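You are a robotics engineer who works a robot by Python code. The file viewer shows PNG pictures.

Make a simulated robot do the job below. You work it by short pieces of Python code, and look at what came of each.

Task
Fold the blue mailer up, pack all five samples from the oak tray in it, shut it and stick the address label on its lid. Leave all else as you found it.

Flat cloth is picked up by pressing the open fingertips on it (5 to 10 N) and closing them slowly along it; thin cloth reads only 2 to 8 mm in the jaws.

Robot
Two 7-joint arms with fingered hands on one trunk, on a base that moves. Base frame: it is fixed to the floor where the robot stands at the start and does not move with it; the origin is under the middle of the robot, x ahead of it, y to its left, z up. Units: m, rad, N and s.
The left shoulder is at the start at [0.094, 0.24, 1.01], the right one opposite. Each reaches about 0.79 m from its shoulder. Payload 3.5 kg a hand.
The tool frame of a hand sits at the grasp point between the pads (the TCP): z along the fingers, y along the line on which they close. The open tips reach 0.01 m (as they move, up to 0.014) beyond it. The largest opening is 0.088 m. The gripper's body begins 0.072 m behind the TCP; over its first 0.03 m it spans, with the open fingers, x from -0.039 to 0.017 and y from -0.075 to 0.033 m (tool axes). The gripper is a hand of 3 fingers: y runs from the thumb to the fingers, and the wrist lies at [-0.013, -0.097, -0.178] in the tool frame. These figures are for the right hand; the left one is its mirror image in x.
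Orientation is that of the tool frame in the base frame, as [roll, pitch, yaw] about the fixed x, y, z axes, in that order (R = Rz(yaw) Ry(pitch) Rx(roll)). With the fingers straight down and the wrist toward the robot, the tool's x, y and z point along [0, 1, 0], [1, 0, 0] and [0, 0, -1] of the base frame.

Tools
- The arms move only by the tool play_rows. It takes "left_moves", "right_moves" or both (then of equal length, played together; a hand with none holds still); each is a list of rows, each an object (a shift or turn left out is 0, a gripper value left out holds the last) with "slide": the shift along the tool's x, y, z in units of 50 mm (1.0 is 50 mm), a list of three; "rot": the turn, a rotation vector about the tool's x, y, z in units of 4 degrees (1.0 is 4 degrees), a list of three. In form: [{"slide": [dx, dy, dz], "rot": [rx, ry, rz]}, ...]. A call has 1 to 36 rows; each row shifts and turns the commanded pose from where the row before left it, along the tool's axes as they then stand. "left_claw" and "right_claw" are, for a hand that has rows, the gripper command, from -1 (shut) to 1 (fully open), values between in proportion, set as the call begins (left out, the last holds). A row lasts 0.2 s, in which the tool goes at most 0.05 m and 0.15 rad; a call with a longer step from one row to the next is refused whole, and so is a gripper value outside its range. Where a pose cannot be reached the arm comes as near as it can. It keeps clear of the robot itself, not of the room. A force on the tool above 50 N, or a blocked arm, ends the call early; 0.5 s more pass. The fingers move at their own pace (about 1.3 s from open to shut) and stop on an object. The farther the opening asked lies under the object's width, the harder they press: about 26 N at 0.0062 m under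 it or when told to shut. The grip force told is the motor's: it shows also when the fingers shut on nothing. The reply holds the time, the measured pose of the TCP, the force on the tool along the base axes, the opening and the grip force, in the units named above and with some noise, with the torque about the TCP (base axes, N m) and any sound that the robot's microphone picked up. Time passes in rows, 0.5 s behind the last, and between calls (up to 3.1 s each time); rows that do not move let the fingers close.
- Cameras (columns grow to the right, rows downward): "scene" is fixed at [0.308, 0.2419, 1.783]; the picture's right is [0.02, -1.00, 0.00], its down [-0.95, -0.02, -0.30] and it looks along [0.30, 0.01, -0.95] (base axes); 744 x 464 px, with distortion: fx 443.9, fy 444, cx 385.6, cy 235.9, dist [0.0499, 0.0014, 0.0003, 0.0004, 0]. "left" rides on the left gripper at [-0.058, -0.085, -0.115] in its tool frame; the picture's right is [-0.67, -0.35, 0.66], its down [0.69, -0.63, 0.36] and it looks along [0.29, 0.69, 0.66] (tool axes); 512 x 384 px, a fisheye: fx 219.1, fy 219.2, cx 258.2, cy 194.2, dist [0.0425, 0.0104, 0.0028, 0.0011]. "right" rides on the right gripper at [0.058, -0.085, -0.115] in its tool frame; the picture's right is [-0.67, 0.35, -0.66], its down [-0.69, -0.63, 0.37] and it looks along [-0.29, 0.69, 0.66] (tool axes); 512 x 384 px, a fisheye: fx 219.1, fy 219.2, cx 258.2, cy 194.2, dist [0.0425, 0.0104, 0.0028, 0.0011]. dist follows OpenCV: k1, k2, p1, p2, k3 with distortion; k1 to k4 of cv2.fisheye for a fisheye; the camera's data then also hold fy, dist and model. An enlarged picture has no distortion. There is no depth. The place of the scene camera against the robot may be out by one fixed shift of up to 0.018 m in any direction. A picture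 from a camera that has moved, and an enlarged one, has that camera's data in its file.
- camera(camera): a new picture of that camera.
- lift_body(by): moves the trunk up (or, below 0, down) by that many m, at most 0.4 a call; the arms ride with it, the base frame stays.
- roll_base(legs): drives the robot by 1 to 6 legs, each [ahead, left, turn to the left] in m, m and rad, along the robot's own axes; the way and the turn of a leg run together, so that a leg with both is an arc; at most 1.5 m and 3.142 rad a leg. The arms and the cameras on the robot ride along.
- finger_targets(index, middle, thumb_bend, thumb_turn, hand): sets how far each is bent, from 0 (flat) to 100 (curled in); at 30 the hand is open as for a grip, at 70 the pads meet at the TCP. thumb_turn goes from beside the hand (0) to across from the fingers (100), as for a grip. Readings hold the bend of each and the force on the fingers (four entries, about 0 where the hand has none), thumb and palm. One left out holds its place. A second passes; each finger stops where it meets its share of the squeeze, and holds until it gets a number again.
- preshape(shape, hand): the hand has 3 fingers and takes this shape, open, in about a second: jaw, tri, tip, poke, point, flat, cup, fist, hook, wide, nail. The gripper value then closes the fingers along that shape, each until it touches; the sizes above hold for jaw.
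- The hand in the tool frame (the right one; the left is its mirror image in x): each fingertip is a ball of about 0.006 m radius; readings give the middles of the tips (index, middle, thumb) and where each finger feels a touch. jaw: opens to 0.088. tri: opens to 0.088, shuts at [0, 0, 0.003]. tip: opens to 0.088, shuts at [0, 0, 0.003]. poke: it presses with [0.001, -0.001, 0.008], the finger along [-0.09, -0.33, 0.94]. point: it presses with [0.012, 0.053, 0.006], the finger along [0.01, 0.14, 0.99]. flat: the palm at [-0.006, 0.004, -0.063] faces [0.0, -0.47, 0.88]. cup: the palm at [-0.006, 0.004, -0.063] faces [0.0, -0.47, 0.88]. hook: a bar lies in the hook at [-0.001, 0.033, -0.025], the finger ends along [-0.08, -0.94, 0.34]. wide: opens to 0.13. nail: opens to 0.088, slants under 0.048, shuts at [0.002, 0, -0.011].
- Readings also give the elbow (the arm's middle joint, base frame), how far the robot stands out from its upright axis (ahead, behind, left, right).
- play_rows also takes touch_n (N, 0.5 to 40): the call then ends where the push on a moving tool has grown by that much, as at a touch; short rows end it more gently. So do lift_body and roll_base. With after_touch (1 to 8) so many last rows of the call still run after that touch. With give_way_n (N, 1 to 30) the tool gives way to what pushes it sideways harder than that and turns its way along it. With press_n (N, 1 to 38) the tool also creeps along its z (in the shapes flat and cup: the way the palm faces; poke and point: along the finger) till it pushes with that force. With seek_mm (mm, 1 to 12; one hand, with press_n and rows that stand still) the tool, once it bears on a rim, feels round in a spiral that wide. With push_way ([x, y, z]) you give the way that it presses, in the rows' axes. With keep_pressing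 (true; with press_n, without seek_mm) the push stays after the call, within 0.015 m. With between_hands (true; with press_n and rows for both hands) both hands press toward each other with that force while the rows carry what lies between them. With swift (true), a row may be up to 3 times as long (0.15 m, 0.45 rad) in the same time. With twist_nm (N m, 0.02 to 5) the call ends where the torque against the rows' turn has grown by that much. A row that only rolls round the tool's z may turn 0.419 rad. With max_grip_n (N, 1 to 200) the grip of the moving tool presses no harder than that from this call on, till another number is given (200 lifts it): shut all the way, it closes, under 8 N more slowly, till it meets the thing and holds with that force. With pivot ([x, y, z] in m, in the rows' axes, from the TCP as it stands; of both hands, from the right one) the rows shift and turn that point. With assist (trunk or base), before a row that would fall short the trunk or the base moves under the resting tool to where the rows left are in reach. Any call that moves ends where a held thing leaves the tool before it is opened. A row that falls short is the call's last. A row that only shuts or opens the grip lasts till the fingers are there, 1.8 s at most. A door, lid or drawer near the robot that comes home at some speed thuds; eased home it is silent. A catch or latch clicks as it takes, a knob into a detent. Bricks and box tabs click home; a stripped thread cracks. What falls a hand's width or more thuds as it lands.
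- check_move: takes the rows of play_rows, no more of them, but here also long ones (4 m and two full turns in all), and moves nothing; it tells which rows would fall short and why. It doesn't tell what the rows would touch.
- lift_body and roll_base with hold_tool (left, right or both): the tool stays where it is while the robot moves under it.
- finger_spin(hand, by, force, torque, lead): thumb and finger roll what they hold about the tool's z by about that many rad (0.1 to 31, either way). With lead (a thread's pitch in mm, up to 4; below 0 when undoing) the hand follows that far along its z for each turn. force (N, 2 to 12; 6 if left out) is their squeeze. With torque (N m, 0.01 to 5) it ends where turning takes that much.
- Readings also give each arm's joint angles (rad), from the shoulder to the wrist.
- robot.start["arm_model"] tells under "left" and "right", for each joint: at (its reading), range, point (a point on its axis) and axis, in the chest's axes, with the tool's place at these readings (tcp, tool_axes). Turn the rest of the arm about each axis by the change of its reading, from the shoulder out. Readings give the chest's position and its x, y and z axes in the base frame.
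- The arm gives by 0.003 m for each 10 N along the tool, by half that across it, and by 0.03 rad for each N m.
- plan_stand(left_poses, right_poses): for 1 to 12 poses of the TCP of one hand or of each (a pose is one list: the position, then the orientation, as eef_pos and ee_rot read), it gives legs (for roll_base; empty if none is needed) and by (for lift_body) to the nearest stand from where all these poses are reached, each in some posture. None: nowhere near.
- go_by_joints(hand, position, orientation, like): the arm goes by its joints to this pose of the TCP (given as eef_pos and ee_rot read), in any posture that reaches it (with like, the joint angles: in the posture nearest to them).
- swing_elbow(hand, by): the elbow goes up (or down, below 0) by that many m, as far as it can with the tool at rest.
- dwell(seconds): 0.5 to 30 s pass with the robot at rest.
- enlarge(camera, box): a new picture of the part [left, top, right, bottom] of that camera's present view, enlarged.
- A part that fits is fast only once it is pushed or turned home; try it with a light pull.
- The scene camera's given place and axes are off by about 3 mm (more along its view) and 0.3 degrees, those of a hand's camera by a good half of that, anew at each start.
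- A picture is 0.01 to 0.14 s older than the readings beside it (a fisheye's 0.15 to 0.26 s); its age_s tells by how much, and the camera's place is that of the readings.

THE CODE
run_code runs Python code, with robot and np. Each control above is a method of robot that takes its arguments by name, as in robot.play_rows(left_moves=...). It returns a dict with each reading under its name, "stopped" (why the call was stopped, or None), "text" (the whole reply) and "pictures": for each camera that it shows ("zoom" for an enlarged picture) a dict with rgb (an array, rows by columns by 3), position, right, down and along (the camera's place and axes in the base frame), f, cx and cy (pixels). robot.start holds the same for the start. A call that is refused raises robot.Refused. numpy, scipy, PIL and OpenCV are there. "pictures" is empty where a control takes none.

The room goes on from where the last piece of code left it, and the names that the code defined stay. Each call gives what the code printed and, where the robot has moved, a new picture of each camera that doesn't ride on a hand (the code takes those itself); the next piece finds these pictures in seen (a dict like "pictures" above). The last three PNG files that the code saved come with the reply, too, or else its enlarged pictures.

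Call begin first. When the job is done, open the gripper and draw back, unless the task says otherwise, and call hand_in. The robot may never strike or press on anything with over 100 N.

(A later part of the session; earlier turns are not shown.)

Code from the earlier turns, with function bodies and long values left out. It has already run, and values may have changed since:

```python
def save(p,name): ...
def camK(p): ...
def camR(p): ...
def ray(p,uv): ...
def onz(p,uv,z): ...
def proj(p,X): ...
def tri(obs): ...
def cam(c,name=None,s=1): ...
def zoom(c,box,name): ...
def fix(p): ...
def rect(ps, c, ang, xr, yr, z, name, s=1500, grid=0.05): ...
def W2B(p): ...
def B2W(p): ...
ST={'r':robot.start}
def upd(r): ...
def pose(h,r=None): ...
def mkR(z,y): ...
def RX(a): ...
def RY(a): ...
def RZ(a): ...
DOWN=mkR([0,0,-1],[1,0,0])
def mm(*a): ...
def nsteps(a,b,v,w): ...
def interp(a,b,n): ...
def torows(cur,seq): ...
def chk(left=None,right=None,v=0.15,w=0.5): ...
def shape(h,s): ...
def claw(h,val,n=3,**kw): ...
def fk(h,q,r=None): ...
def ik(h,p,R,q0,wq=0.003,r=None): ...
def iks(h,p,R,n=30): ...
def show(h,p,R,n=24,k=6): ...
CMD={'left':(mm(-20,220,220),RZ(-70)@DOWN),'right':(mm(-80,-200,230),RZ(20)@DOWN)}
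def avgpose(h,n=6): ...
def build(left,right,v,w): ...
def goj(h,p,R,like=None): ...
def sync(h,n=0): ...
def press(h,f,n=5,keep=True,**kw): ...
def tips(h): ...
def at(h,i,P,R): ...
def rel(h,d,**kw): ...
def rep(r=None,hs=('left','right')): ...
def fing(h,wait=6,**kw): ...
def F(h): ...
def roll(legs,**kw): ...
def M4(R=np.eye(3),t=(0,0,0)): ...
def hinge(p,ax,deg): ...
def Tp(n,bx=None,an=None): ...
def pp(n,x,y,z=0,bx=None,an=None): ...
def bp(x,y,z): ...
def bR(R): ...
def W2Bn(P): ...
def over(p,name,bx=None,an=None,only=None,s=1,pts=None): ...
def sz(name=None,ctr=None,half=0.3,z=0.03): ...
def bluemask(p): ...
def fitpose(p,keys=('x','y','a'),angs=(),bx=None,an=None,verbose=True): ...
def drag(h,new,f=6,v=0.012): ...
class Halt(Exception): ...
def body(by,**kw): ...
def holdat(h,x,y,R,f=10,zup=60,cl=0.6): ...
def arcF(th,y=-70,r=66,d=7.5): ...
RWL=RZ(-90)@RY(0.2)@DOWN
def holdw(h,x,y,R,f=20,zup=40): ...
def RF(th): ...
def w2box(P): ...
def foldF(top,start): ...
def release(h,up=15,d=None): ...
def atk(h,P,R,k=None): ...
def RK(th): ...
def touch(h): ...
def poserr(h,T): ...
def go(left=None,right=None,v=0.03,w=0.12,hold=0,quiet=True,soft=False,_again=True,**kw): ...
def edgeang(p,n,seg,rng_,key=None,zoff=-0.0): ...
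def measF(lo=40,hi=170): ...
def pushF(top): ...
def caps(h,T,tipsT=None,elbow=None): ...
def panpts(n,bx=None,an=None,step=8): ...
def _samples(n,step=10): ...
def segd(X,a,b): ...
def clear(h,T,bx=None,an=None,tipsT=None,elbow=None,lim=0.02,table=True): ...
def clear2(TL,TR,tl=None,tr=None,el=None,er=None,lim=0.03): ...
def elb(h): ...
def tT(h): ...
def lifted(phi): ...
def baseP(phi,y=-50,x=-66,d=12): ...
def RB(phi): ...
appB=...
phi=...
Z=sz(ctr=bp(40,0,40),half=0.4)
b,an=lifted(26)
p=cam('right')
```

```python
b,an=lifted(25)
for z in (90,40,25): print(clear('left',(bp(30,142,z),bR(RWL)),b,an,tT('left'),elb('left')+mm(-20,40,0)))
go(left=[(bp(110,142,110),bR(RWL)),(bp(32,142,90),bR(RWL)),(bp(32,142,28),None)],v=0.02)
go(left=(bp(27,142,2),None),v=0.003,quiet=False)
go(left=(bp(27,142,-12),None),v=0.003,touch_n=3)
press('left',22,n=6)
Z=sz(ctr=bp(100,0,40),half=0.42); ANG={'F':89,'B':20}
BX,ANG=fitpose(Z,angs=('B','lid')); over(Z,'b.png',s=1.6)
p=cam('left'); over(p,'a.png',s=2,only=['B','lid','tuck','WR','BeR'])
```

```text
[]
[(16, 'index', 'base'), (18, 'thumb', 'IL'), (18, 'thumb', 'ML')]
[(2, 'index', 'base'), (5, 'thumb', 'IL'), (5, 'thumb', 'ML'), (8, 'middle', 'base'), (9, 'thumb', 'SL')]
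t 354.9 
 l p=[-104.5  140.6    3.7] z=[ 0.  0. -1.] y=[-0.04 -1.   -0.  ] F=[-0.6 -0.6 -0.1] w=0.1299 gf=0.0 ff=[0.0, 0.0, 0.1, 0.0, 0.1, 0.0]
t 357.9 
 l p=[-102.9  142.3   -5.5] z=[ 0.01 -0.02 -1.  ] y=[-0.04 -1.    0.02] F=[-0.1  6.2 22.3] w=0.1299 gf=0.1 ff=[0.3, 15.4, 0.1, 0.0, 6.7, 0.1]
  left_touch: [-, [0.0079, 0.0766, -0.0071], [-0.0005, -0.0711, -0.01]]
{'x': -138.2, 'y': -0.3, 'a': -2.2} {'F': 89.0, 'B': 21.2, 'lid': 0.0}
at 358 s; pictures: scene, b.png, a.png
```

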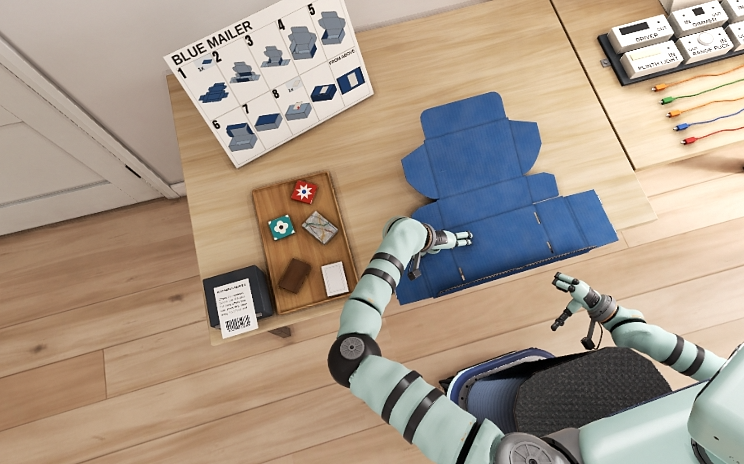

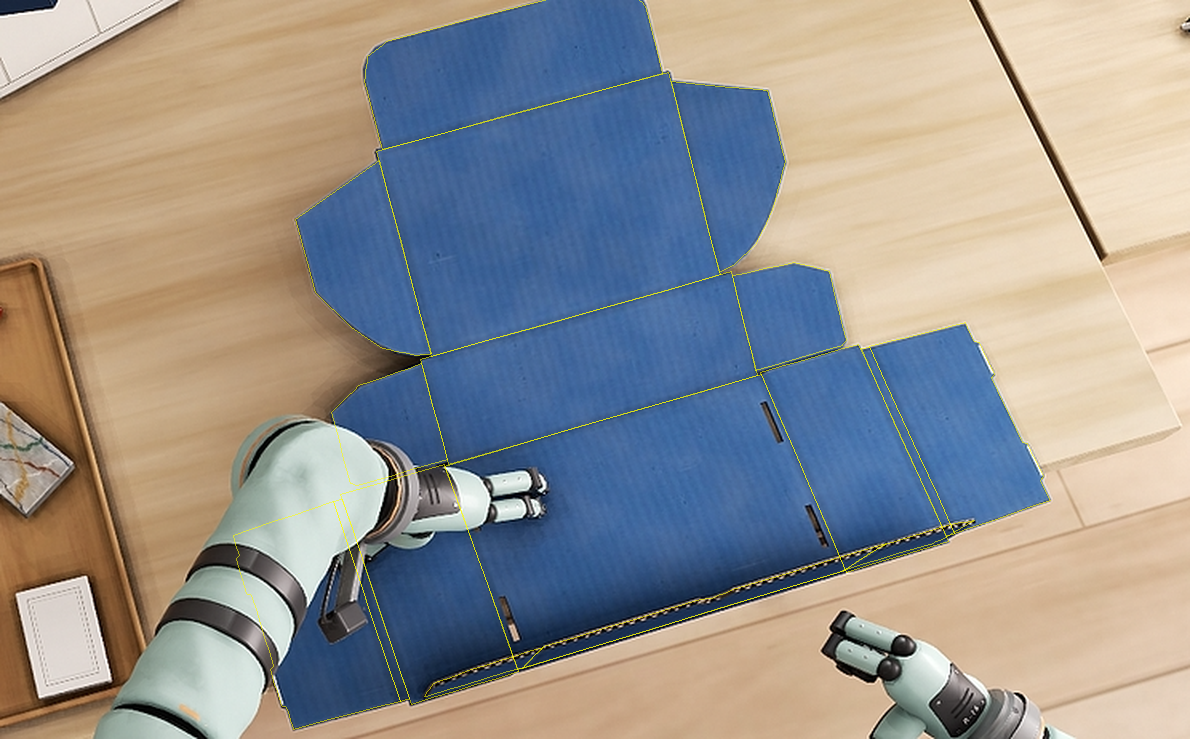

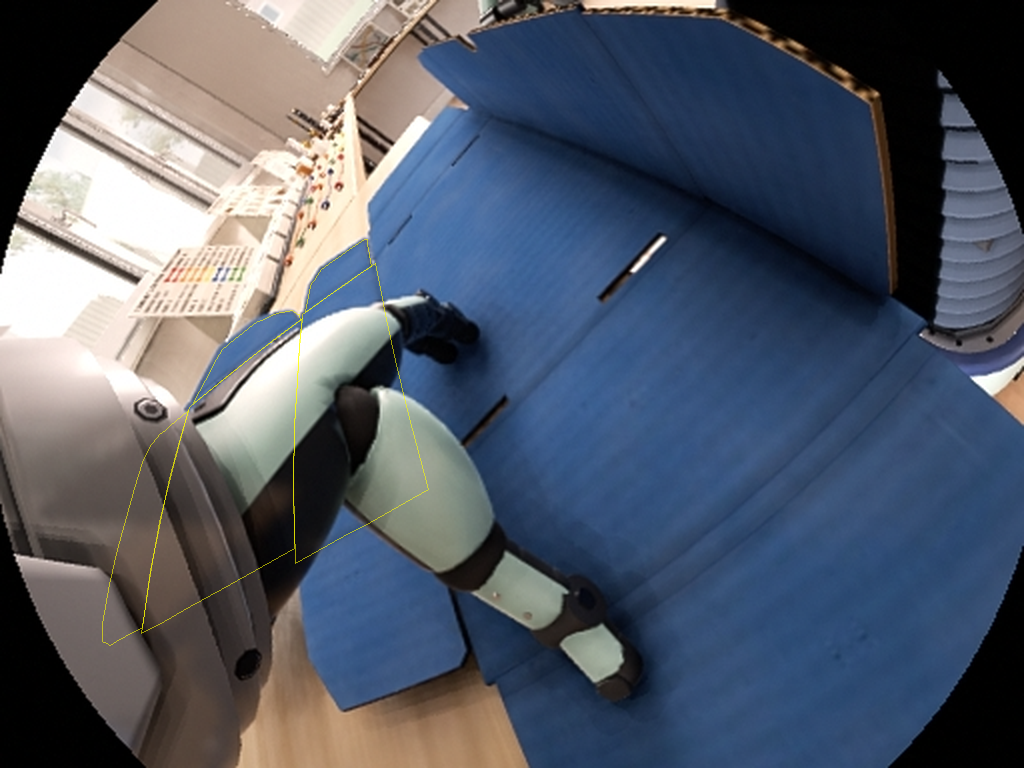

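```python
go(right=[atk('right',bp(-140,-200,130),bR(RZ(45)@RY(-35)@DOWN))],v=0.025)
go(right=(bp(0,-290,130),bR(RZ(45)@RY(-15)@DOWN)))
fing('right',index=0,middle=0)
SHF=np.array([0.009,0.062,-0.031])  # a point on the flat index's shaft
def wingT(th,back=9,out=0,xf=243):
    an=dict(ANG);an['B']=th; t=np.radians(th)
    E=pp('WR',xf,-179-out,-back,an=an)
    R=bR(RZ(np.interp(th,[20,50,80,130],[52,70,88,92]))@RY(np.interp(th,[20,60],[-16,-22]))@DOWN)
    return atk('right',E,R,SHF)
for th in (21,30,45,60,75,90,95):
    an=dict(ANG);an['B']=th
    print(th,np.round(wingT(th)[0]*1000),clear('right',wingT(th),None,an,tT('right'),lim=0.012),clear('left',pose('left'),None,an,None,elb('left'),table=False))
appW=[wingT(21,back=-50,out=70),wingT(21,back=22,out=60),wingT(21,back=22)]
print([clear('right',T,None,None,tT('right'),lim=0.015) for T in appW])
chk(right=appW+[wingT(t) for t in range(21,96,12)])
```

```text
t 359.6 
 r p=[-288.8 -174.8   91.8] z=[ 0.45  0.41 -0.79] y=[0.59 0.53 0.61] F=[ 0.2  0.2 -0.3] w=0.0744 gf=0.2 ff=[0.1, 0.0, 0.0, 0.0, 0.0, 0.0]
  | right hand out of reach, approached as far as the arm can: row 6 (row 6: joint 4 at its end (1 is at the shoulder); short by 0.012 m and 0.035 rad)
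Traceback (most recent call last):
  File "code57", line 2, in <module>
    go(right=[atk('right',bp(-140,-200,130),bR(RZ(45)@RY(-35)@DOWN))],v=0.025)
    ~~^^^^^^^^^^^^^^^^^^^^^^^^^^^^^^^^^^^^^^^^^^^^^^^^^^^^^^^^^^^^^^^^^^^^^^^^
  File "code46", line 26, in go
    if (bad or (r['stopped'] and 'touch_n' not in kw)) and not soft: raise Halt(r['stopped'] or 'short/off')
                                                                     ^^^^^^^^^^^^^^^^^^^^^^^^^^^^^^^^^^^^^^^
Halt: short/off
at 360 s; pictures: scene
```

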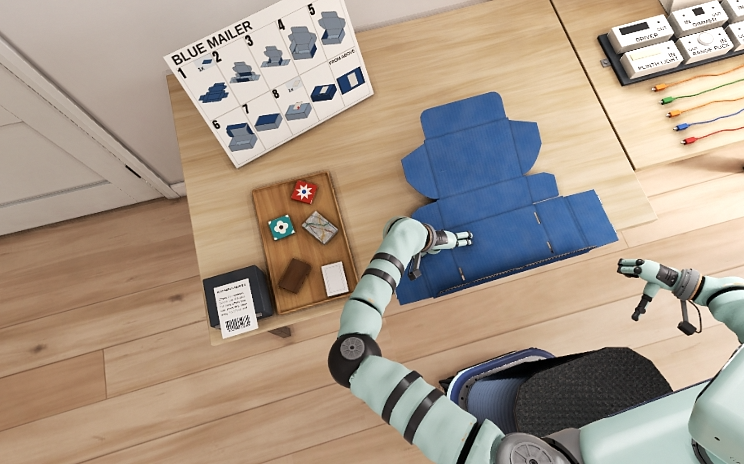

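```python
go(right=[(bp(-130,-260,100),bR(RZ(55)@RY(-25)@DOWN)),(bp(0,-300,130),bR(RZ(50)@RY(-15)@DOWN))])
fing('right',index=0,middle=0)
SHF=np.array([0.009,0.062,-0.031])  # a point on the flat index's shaft
def wingT(th,back=9,out=0,xf=243):
    an=dict(ANG);an['B']=th; t=np.radians(th)
    E=pp('WR',xf,-179-out,-back,an=an)
    R=bR(RZ(np.interp(th,[20,50,80,130],[52,70,88,92]))@RY(np.interp(th,[20,60],[-16,-22]))@DOWN)
    return atk('right',E,R,SHF)
for th in (21,30,45,60,75,90,95):
    an=dict(ANG);an['B']=th
    print(th,np.round(wingT(th)[0]*1000),clear('right',wingT(th),None,an,tT('right'),lim=0.012),clear('left',pose('left'),None,an,None,elb('left'),table=False))
appW=[wingT(21,back=-30,out=70),wingT(21,back=22,out=60),wingT(21,back=22)]
print([clear('right',T,None,None,tT('right'),lim=0.015) for T in appW])
chk(right=appW+[wingT(t) for t in range(21,96,12)])
```

```text
right [1.0, 1.0, 36.0, 4.0] [[0.01, 0.0801, -0.02], [-0.0097, 0.0879, -0.0154], [0.0914, -0.0242, -0.0683]]
21 [  64. -233.    6.] [(-1, 'index', 'WR'), (10, 'middle', 'WR')] []
30 [  59. -234.   29.] [(-1, 'index', 'WR'), (11, 'middle', 'WR')] []
45 [  43. -234.   63.] [(0, 'index', 'WR')] []
60 [  18. -232.   89.] [(0, 'index', 'WR')] []
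75 [ -13. -231.  108.] [(1, 'index', 'WR')] []
90 [ -53. -229.  116.] [(1, 'index', 'WR')] [(7, 'wrist', 'WL')]
95 [ -67. -228.  116.] [(0, 'index', 'WR')] [(-1, 'wrist', 'WL'), (16, 'palm', 'BeL'), (19, 'palm', 'WL'), (20, 'wrist', 'BeL')]
[[], [], [(11, 'index', 'WR')]]
every row is in reach
right fingertips at the last pose, as now bent (base frame): [[0.746, -0.17, 0.885], [0.761, -0.156, 0.885], [0.701, -0.303, 0.891]]
at 366 s; pictures: scene
```

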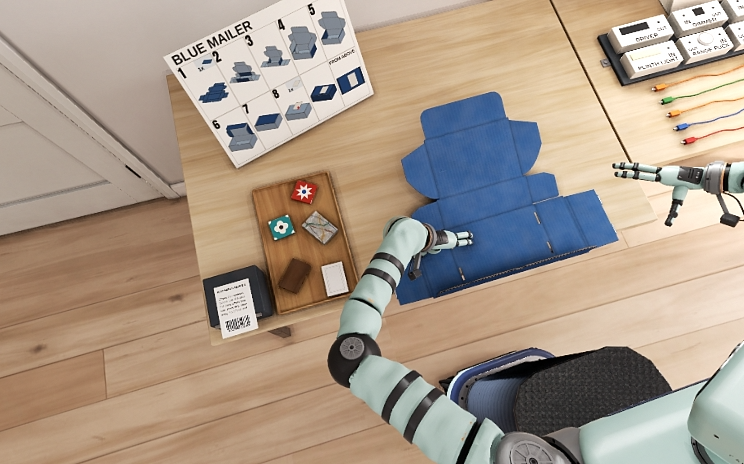

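```python
go(right=appW[:2],v=0.02); go(right=appW[2],v=0.008,touch_n=3); rep(hs=('right',))
for th in (24,30,40,52,64,75,85):
    r=go(right=wingT(th),v=0.008,w=0.04,hold=1); print(th,r['right_finger forces'],np.round(F('right'),1),touch('right'),np.round(F('left'),1))
    if np.linalg.norm(F('right'))>6: break
    if th==52: Z=sz('c.png',ctr=bp(100,0,40),half=0.42)
Z=sz(ctr=bp(60,0,80),half=0.42); ANG['B']=th-3
BX,ANG=fitpose(Z,angs=('B','lid','WR')); over(Z,'b.png',s=1.6)
p=cam('right'); over(p,'a.png',s=2,only=['B','lid','tuck','WR','BeR'])
```

```text
t 372.6 
 r p=[  69.5 -233.4   -5.8] z=[ 0.18  0.21 -0.96] y=[0.61 0.74 0.28] F=[-0.   0.2 -0.4] w=0.1253 gf=0.0 ff=[0.1, 0.0, 0.0, 0.0, 0.0, 0.0]
24 [0.0, 0.0, 0.0, 0.0, 0.0, 0.0] [0.4 0.2 0.7]  [-1.3  3.5 22.1]
30 [1.0, 0.1, 0.1, 0.1, 0.0, 0.0] [ 0.1 -0.  -0.6] [[0.0155, 0.0687, -0.0483], -, -] [-1.5  3.5 22.8]
40 [0.8, 0.0, 0.1, 0.1, 0.1, 0.0] [ 1.  -1.  -0.4] [[0.0118, 0.0694, -0.0426], -, -] [ 0.2  2.5 22.5]
52 [1.1, 0.0, 0.1, 0.0, 0.1, 0.1] [ 1.  -0.6 -0.4] [[0.0169, 0.0696, -0.0445], -, -] [-1.1  1.9 22.2]
64 [1.3, 0.0, 0.1, 0.1, 0.1, 0.0] [0.4 0.3 0. ] [[0.0186, 0.0677, -0.0348], -, -] [-0.8  0.8 21.4]
75 [1.9, 0.0, 0.0, 0.0, 0.0, 0.1] [ 1.  -0.1 -0.8] [[0.012, 0.0723, -0.0306], -, -] [-1.5  3.  22.5]
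85 [1.3, 0.0, 0.0, 0.1, 0.1, 0.1] [1.5 0.1 0.2] [[0.0152, 0.0915, -0.03], -, -] [-1.   1.2 21.8]
{'x': -137.9, 'y': -0.1, 'a': -2.2} {'F': 89.0, 'B': 78.7, 'lid': -0.4, 'WR': 7.6}
at 385 s; pictures: scene, c.png, b.png, a.png
```

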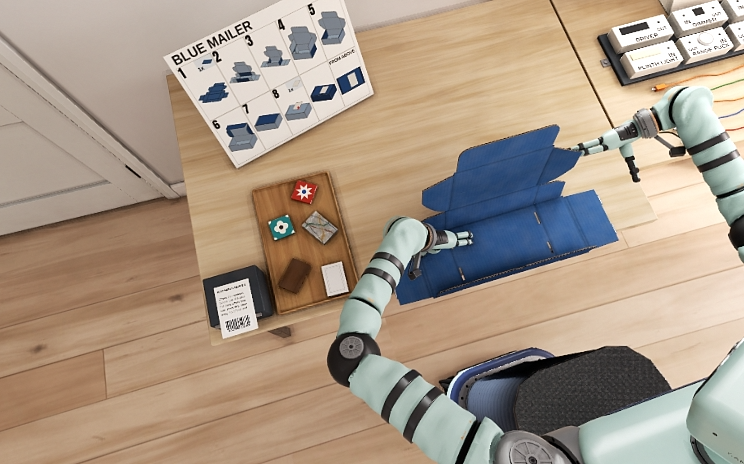

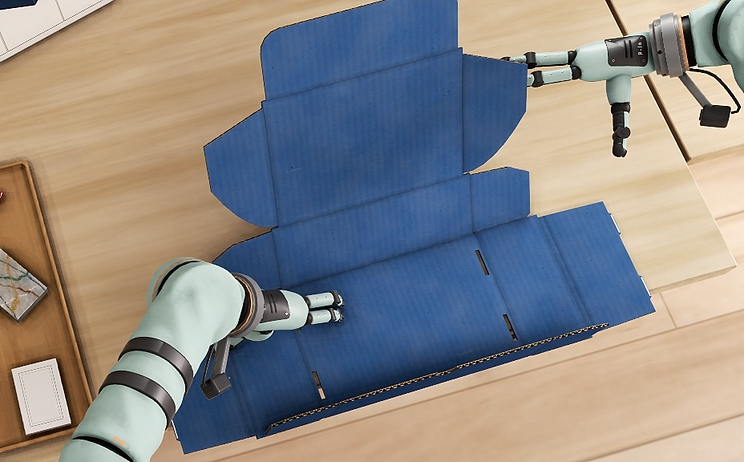

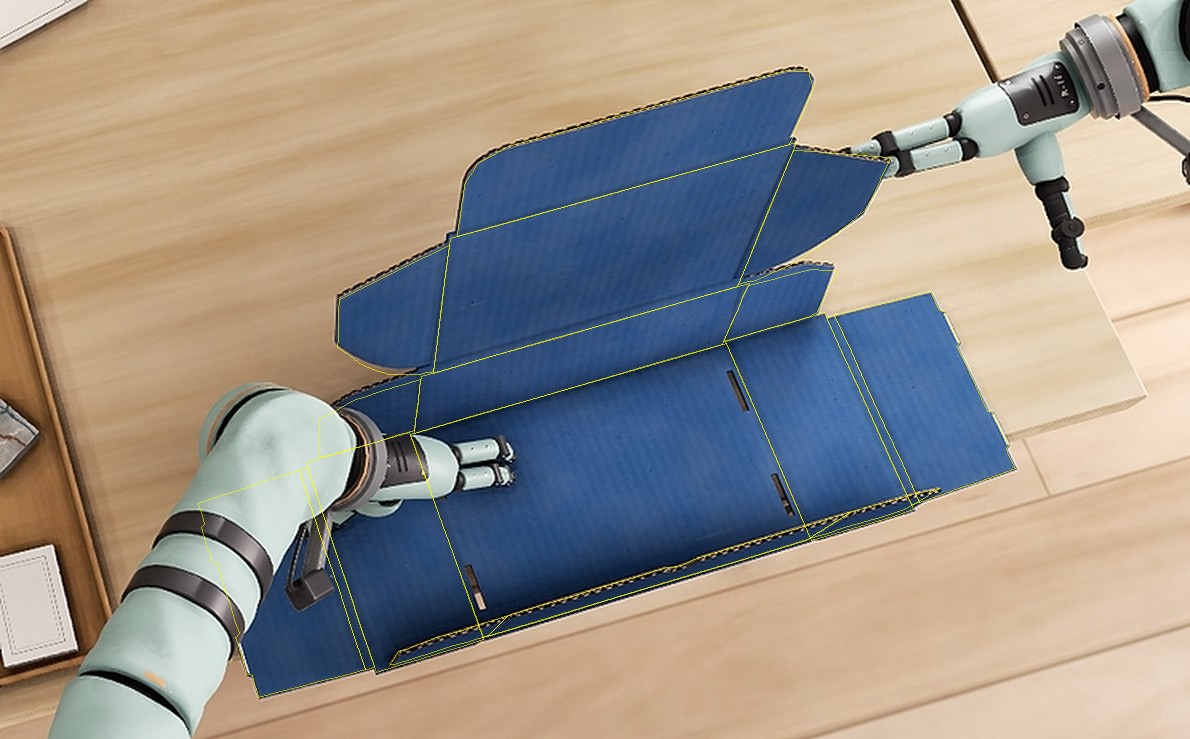

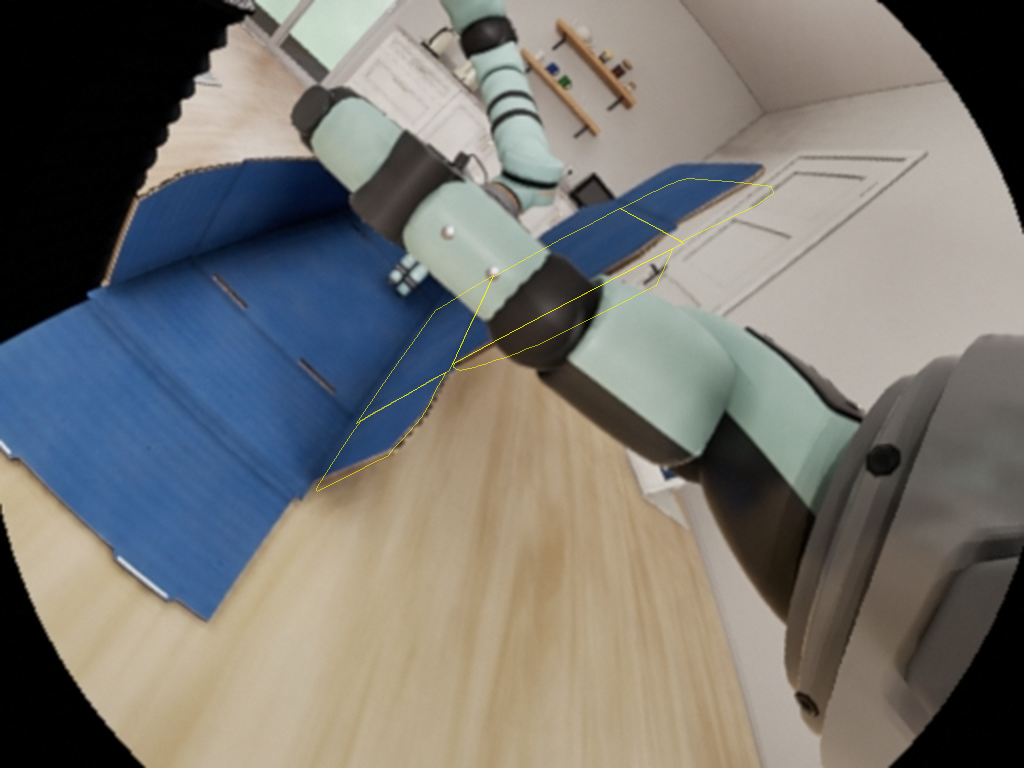

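```python
go(right=[wingT(t) for t in (75,65,55,45)],v=0.008,w=0.04,quiet=False)
go(right=wingT(45,back=12,out=60),v=0.015)
Z=sz(ctr=bp(60,0,80),half=0.42); ANG['B']=52;ANG['WR']=2
BX,ANG=fitpose(Z,angs=('B','lid','WR')); over(Z,'b.png',s=1.6)
jaw=[[-0.0053,0.0484,0.0023],[0.0091,0.0498,0.0027],[0,-0.0492,0.0013]]
for yaw in (0,-15,-30):
  for yy in (240,255):
    T=(bp(14,yy,10),bR(RZ(yaw)@DOWN)); o=[]
    for th in (100,115,130):
        an=dict(ANG);an['B']=th;an['lid']=6; o+=clear('left',T,None,an,None,mm(-300,400,250),table=False)
    print(yaw,yy,sorted(set(o))[:4])
```

```text
t 388.1 
 r p=[  37.5 -234.5   69.1] z=[ 0.15  0.3  -0.94] y=[0.4  0.86 0.33] F=[-0.3  0.1  0. ] w=0.1275 gf=0.0 ff=[0.1, 0.0, 0.0, 0.0, 0.1, 0.0]
{'x': -138.2, 'y': -0.6, 'a': -2.2} {'F': 89.0, 'B': 38.2, 'lid': 0.7, 'WR': 4.5}
0 240 [(2, 'cam', 'WL'), (8, 'bracket', 'WL')]
0 255 [(7, 'cam', 'WL'), (16, 'bracket', 'WL')]
-15 240 []
-15 255 []
-30 240 []
-30 255 []
at 390 s; pictures: scene, b.png
```

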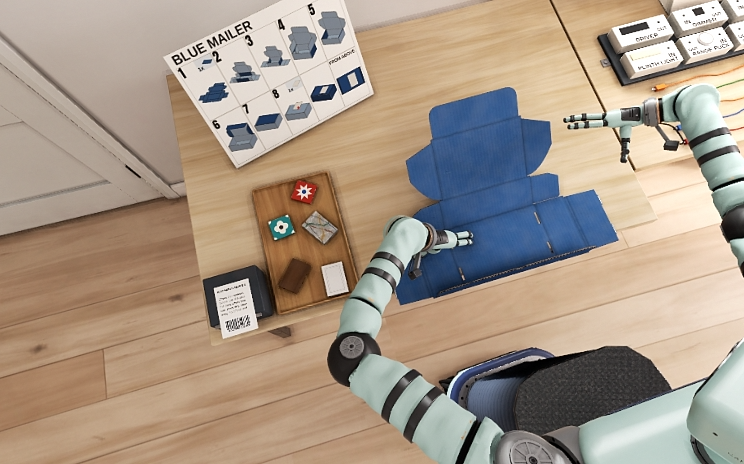

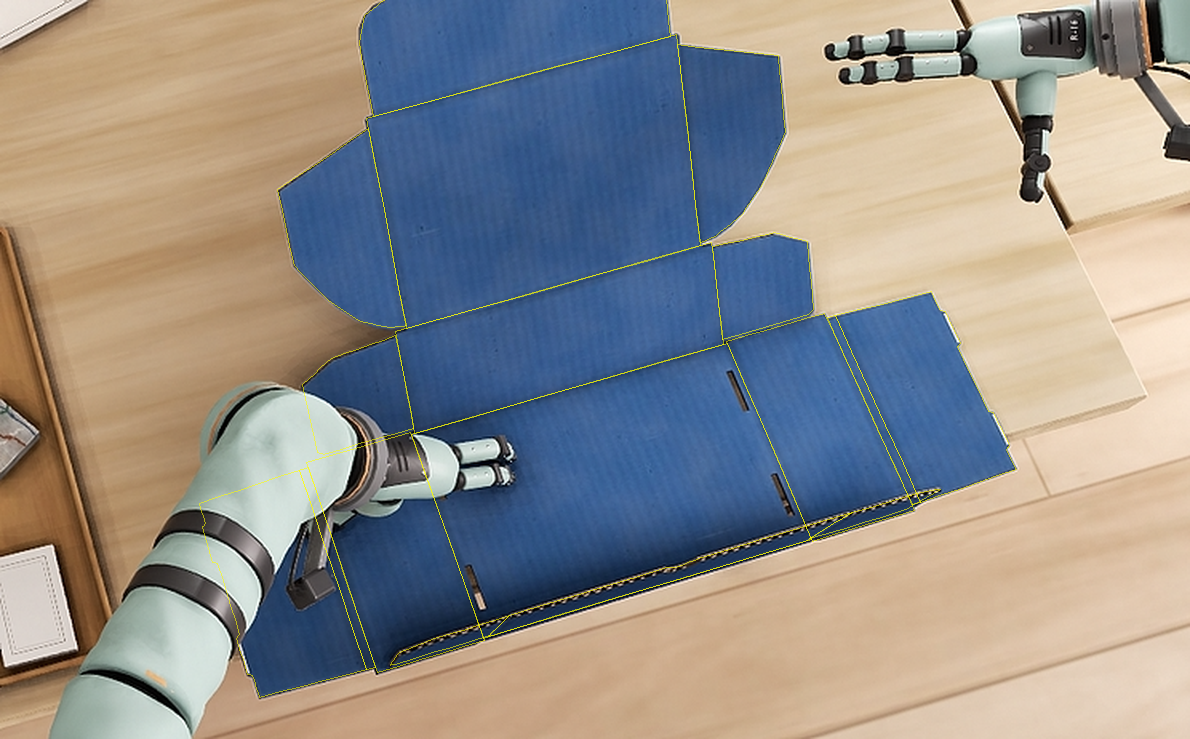

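```python
go(right=[wingT(38,back=20,out=60),wingT(38,back=20,out=-20)],v=0.01,touch_n=3)
go(right=wingT(38,back=10,out=-20),v=0.004,hold=1); print(ST['r']['right_finger forces'],touch('right'))
release('left',25)
shape('left','jaw')
RJ=RZ(-25)@RY(-1.0)@DOWN
go(left=[(bp(20,200,60),bR(RZ(-60)@DOWN)),(bp(14,240,40),bR(RJ))],left_claw=1.0,v=0.02)
Z=sz(ctr=bp(60,0,80),half=0.42); BX,ANG=fitpose(Z,angs=('B','lid','WR')); over(Z,'c.png',s=1.2)
go(left=(bp(14,240,16),None),v=0.01)
go(left=(bp(14,240,3),None),v=0.003,touch_n=3)
press('left',24,n=7); print(w2box(tips('left')))
```

```text
[0.1, 0.1, 0.1, 0.0, 0.1, 0.1] 
{'x': -138.4, 'y': -0.5, 'a': -2.3} {'F': 89.0, 'B': 40.8, 'lid': 1.1, 'WR': 5.4}
t 408.1 
 l p=[-113.3  239.    10. ] z=[ 0.04 -0.02 -1.  ] y=[ 0.89 -0.45  0.04] F=[-4.6  4.9 25.4] w=0.0817 gf=0.0 ff=[0.0, 19.2, 0.0, 0.1, 6.5, 0.0]
  left_touch: [-, [0.0077, 0.052, 0.01], [-0.0003, -0.0521, 0.0049]]
[[ 59.6619 215.3768  10.1942]
 [ 64.1876 227.3887   7.8784]
 [-30.0393 261.189    6.5136]]
at 408 s; pictures: scene, c.png
```

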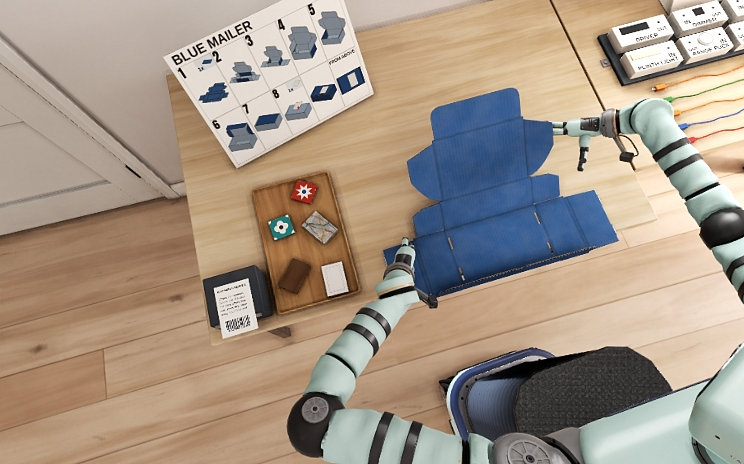

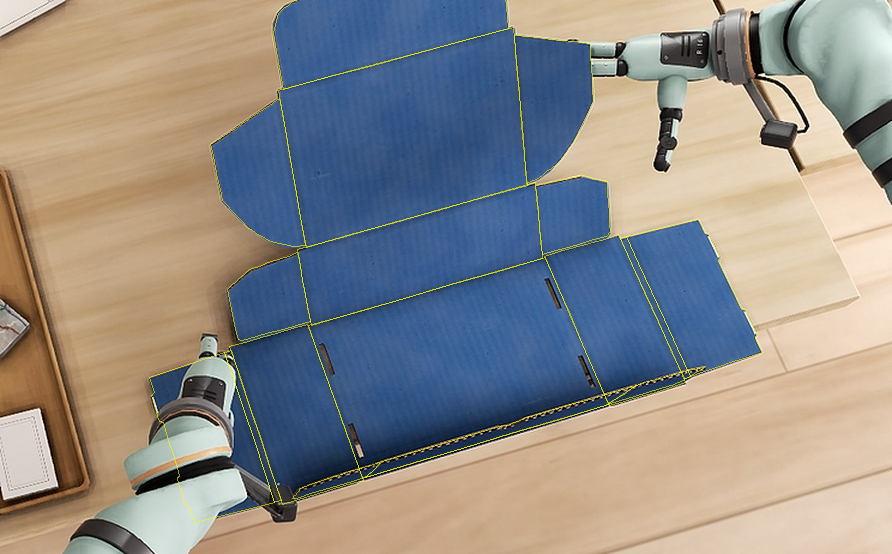

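```python
for th in (48,58,70,82,94,105):
    r=go(right=wingT(th,out=-20),v=0.008,w=0.04,hold=1); print(th,r['right_finger forces'],np.round(F('right'),1),touch('right'),np.round(F('left'),1))
    if np.linalg.norm(F('right'))>6: break
    if th==70: Z=sz('c.png',ctr=bp(60,0,80),half=0.42)
Z=sz(ctr=bp(40,0,100),half=0.42); ANG['B']=th-6;ANG['WR']=8
BX,ANG=fitpose(Z,angs=('B','lid','WR')); over(Z,'b.png',s=1.6)
p=cam('left'); over(p,'a.png',s=2,only=['B','lid','tuck','WR','WL','BeR','BeL'])
```

```text
48 [0.7, 0.0, 0.0, 0.0, 0.0, 0.0] [ 0.7 -1.2  0.9] [[0.0153, 0.0506, -0.0535], -, -] [-4.9  4.9 24.5]
58 [0.5, 0.1, 0.1, 0.0, 0.1, 0.0] [ 0.7  1.1 -0.3] [[0.0133, 0.05, -0.0454], -, -] [-4.3  4.1 23.6]
70 [1.0, 0.0, 0.0, 0.1, 0.1, 0.1] [ 0.8 -0.3 -0.5] [[0.0222, 0.0701, -0.0301], -, -] [-3.8  4.9 23.2]
82 [1.2, 0.1, 0.0, 0.1, 0.0, 0.0] [ 1.1 -0.8 -1.5] [[0.0218, 0.0827, -0.0178], -, -] [-4.   3.4 23.6]
94 [1.3, 0.0, 0.0, 0.0, 0.0, 0.1] [ 1.4 -0.1 -0.6] [[0.018, 0.0862, -0.0233], -, -] [-4.2  4.1 23.2]
105 [1.1, 0.0, 0.0, 0.0, 0.0, 0.0] [ 0.7 -1.2  0.4] [[0.0057, 0.0857, -0.0257], -, -] [-1.7  2.7 23.7]
{'x': -141.0, 'y': -5.2, 'a': -2.9} {'F': 89.0, 'B': 99.3, 'lid': 2.3, 'WR': 14.1}
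at 425 s; pictures: scene, c.png, b.png, a.png
```

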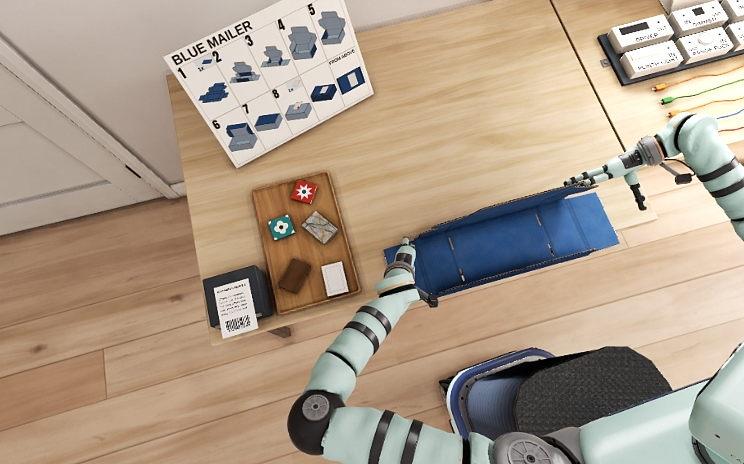

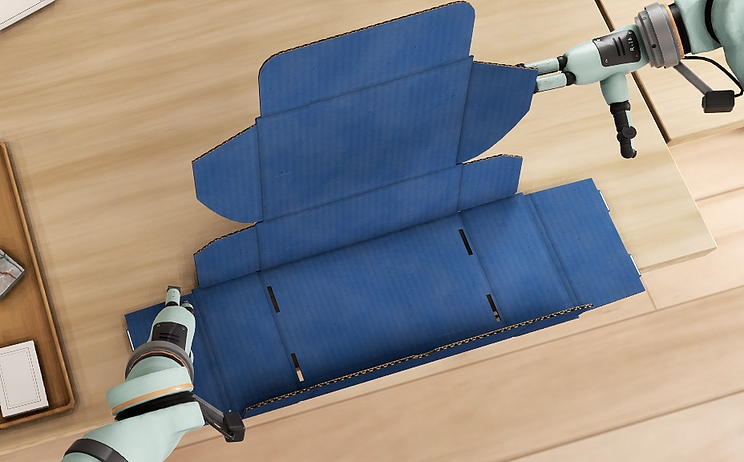

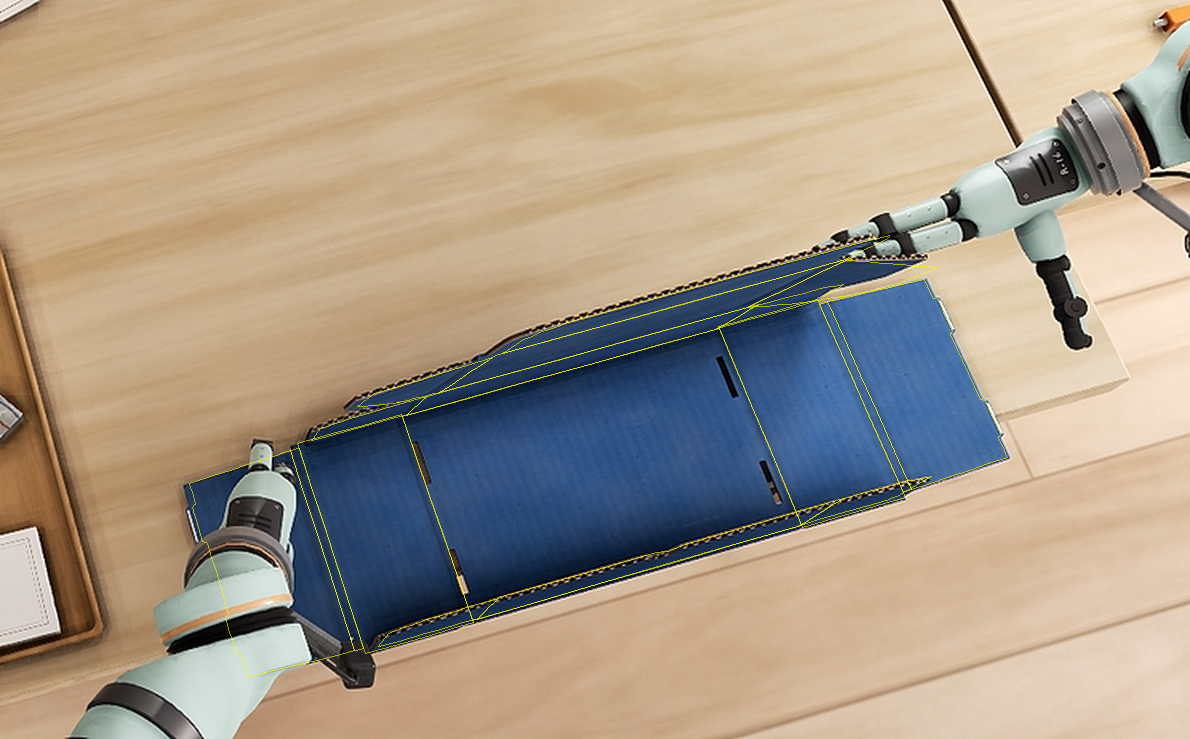

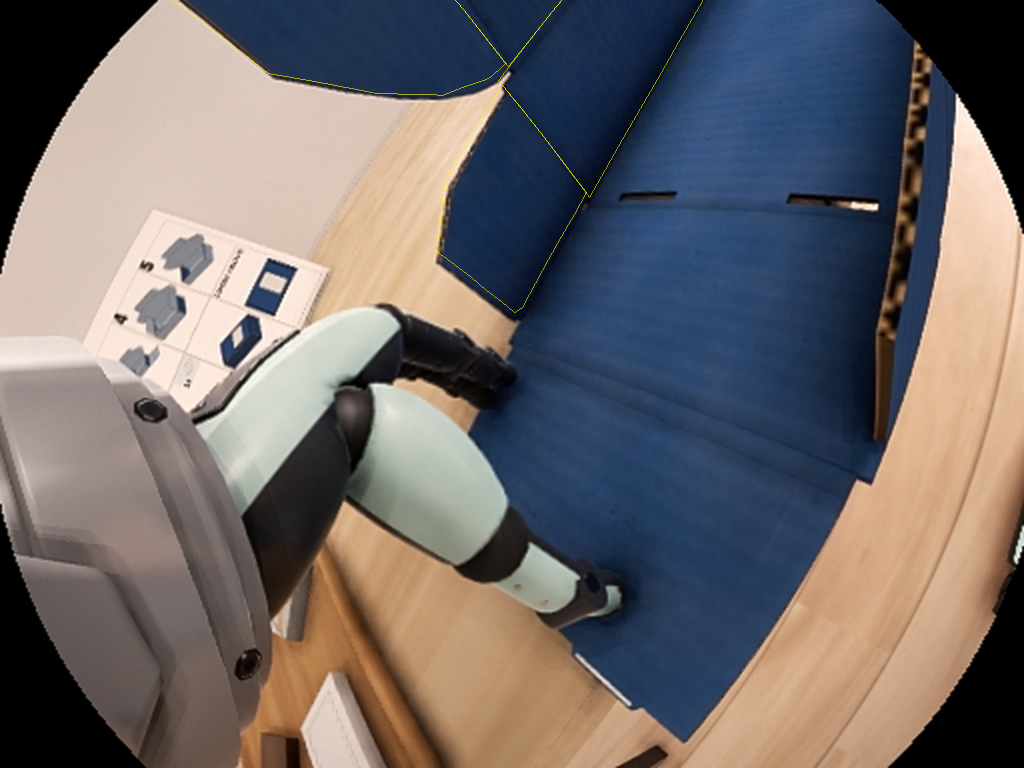

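```python
def measB(guess,name='b.png'):
    global BX,ANG
    Z=sz(ctr=bp(20,0,110),half=0.42); ANG['B']=guess
    BX,ANG=fitpose(Z,angs=('B','lid','WR')); over(Z,name,s=1.6)
    p=cam('left'); _,a2=fitpose(p,keys=(),angs=('B','lid')); over(p,'a.png',s=2,only=['B','lid','tuck','WR','WL','BeR','BeL'])
for th in (116,127):
    r=go(right=wingT(th,out=-20),v=0.006,w=0.04,hold=2); print(th,r['right_finger forces'],np.round(F('right'),1),touch('right'),np.round(F('left'),1))
measB(121,'c.png')
go(right=[wingT(t,out=-20) for t in (118,108,98,88,78)],v=0.008,w=0.04,hold=3,quiet=False)
measB(88)
```

```text
116 [0.8, 0.1, 0.0, 0.1, 0.0, 0.0] [-0.1 -0.4  0.9] [[0.0039, 0.0755, -0.0131], -, -] [-2.2  2.9 23.4]
127 [1.1, 0.0, 0.1, 0.0, 0.0, 0.0] [ 1.2 -0.3  0.9] [[0.0015, 0.0729, -0.0104], -, -] [-1.9  2.5 23.2]
{'x': -142.5, 'y': -0.5, 'a': -3.2} {'F': 89.0, 'B': 126.1, 'lid': 5.1, 'WR': 11.5}
{'x': -142.5, 'y': -0.5, 'a': -3.2} {'F': 89.0, 'B': 126.9, 'lid': 23.9, 'WR': 11.5}
t 441.1 
 r p=[ -45.1 -213.9  115.2] z=[ 0.04  0.37 -0.93] y=[0.1  0.92 0.37] F=[ 0.3 -0.2  0.3] w=0.1254 gf=0.0 ff=[0.1, 0.0, 0.1, 0.0, 0.0, 0.1]
{'x': -142.6, 'y': -0.1, 'a': -3.1} {'F': 89.0, 'B': 94.8, 'lid': 9.7, 'WR': 9.9}
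{'x': -142.6, 'y': -0.1, 'a': -3.1} {'F': 89.0, 'B': 103.3, 'lid': 0.6, 'WR': 9.9}
at 444 s; pictures: scene, c.png, b.png, a.png
```

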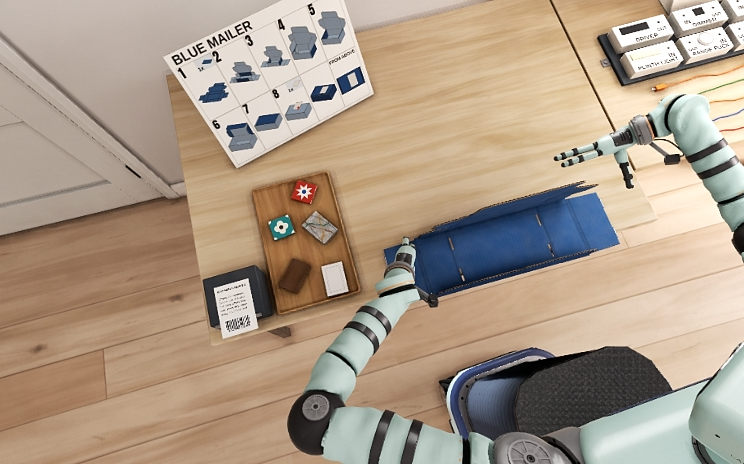

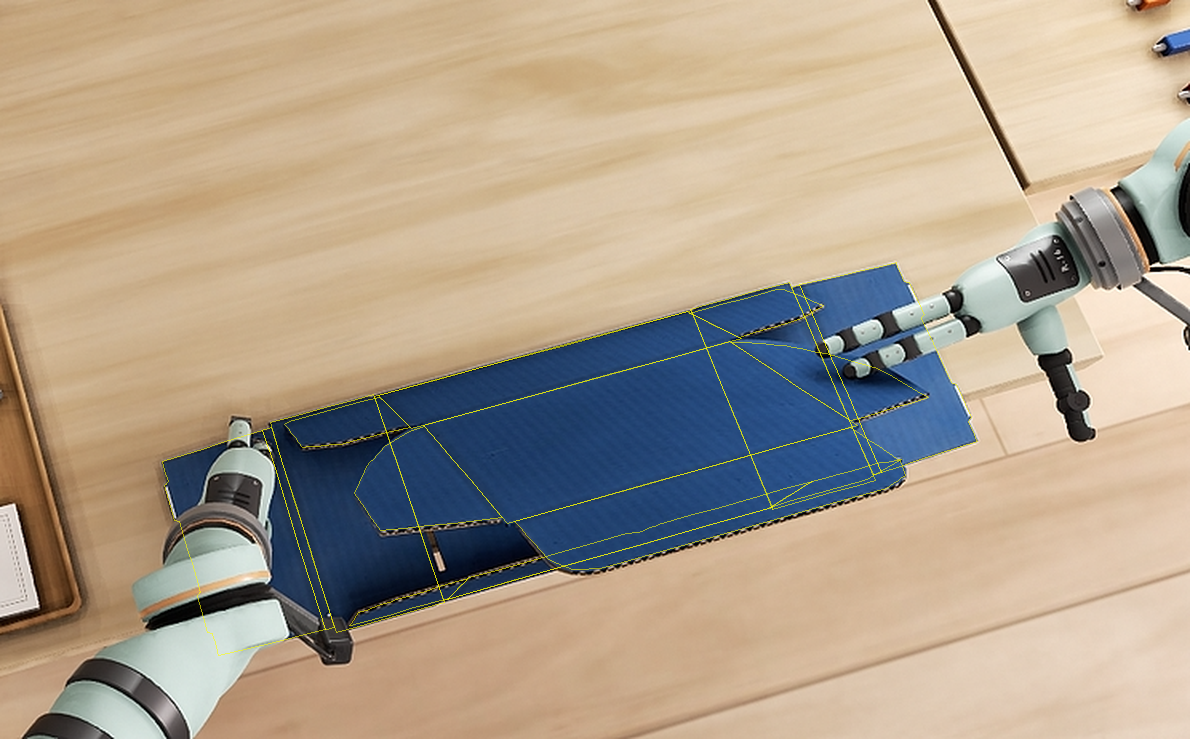

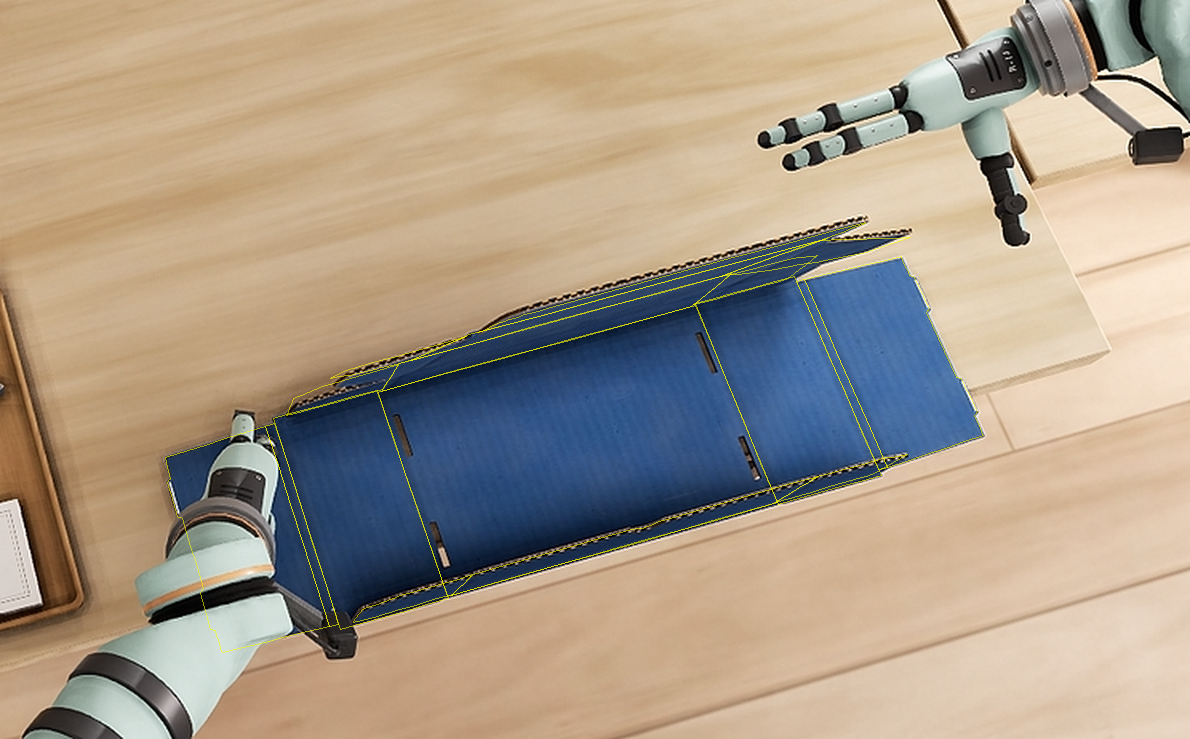

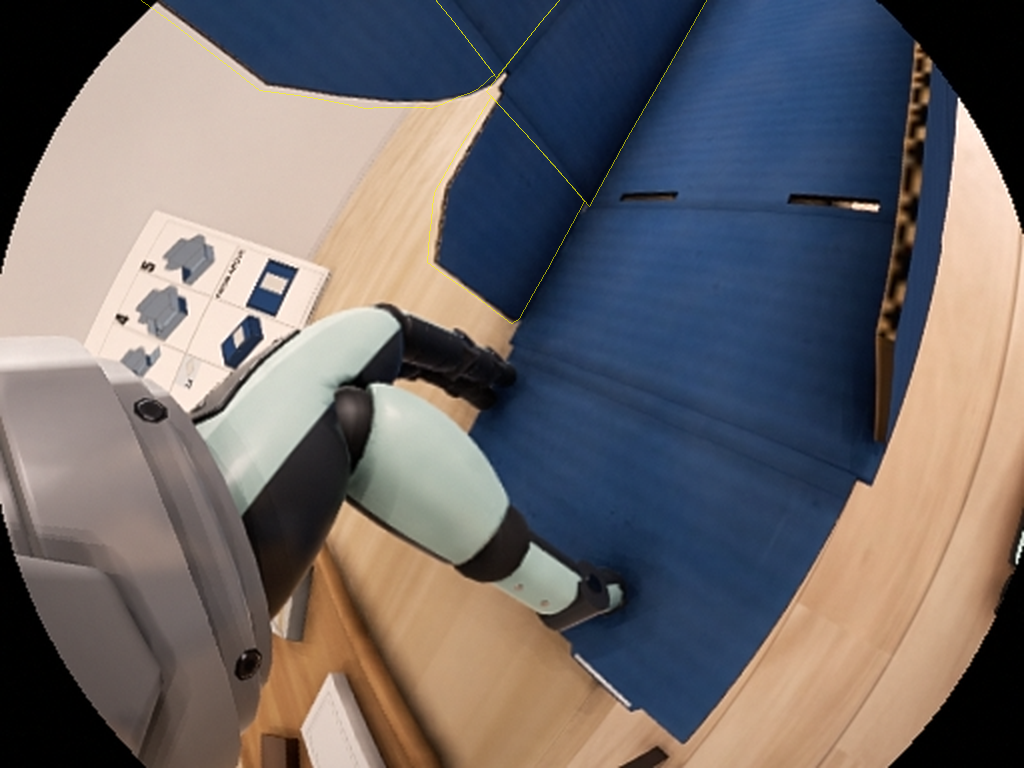

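```python
ANG.update(B=100,lid=3,WR=10)
def wingF(th,front=12,out=0):
    an=dict(ANG);an['B']=th;an['lid']=0;an['WR']=5
    E=pp('WR',243,-179-out,front,an=an)
    return atk('right',E,bR(RZ(85)@RY(-20)@DOWN),SHF*np.array([-1,1,1]))
go(right=[wingT(78,out=60),wingF(112,out=60),wingF(112,out=-10)],v=0.015)
for th in (100,92,84,76):
    r=go(right=wingF(th,out=-10),v=0.006,hold=1); print(th,r['right_finger forces'],touch('right'))
measB(76,'c.png')
go(right=wingF(104,out=-10),v=0.004,hold=3)
ANG['lid']=1; measB(86)
```

```text
100 [0.1, 0.0, 0.0, 0.0, 0.0, 0.0] 
92 [0.1, 0.1, 0.0, 0.0, 0.1, 0.0] 
84 [0.1, 0.2, 0.0, 0.1, 0.0, 0.0] 
76 [0.0, 0.3, 0.0, 0.0, 0.0, 0.1] [-, [-0.0151, 0.0887, -0.016], -]
{'x': -142.1, 'y': -0.4, 'a': -3.3} {'F': 89.0, 'B': 77.1, 'lid': -0.4, 'WR': 2.9}
{'x': -142.1, 'y': -0.4, 'a': -3.3} {'F': 89.0, 'B': 80.2, 'lid': -2.1, 'WR': 2.9}
{'x': -142.4, 'y': -0.4, 'a': -3.1} {'F': 89.0, 'B': 84.7, 'lid': 0.0, 'WR': 3.8}
{'x': -142.4, 'y': -0.4, 'a': -3.1} {'F': 89.0, 'B': 88.2, 'lid': -3.7, 'WR': 3.8}
at 470 s; pictures: scene, c.png, b.png, a.png
```

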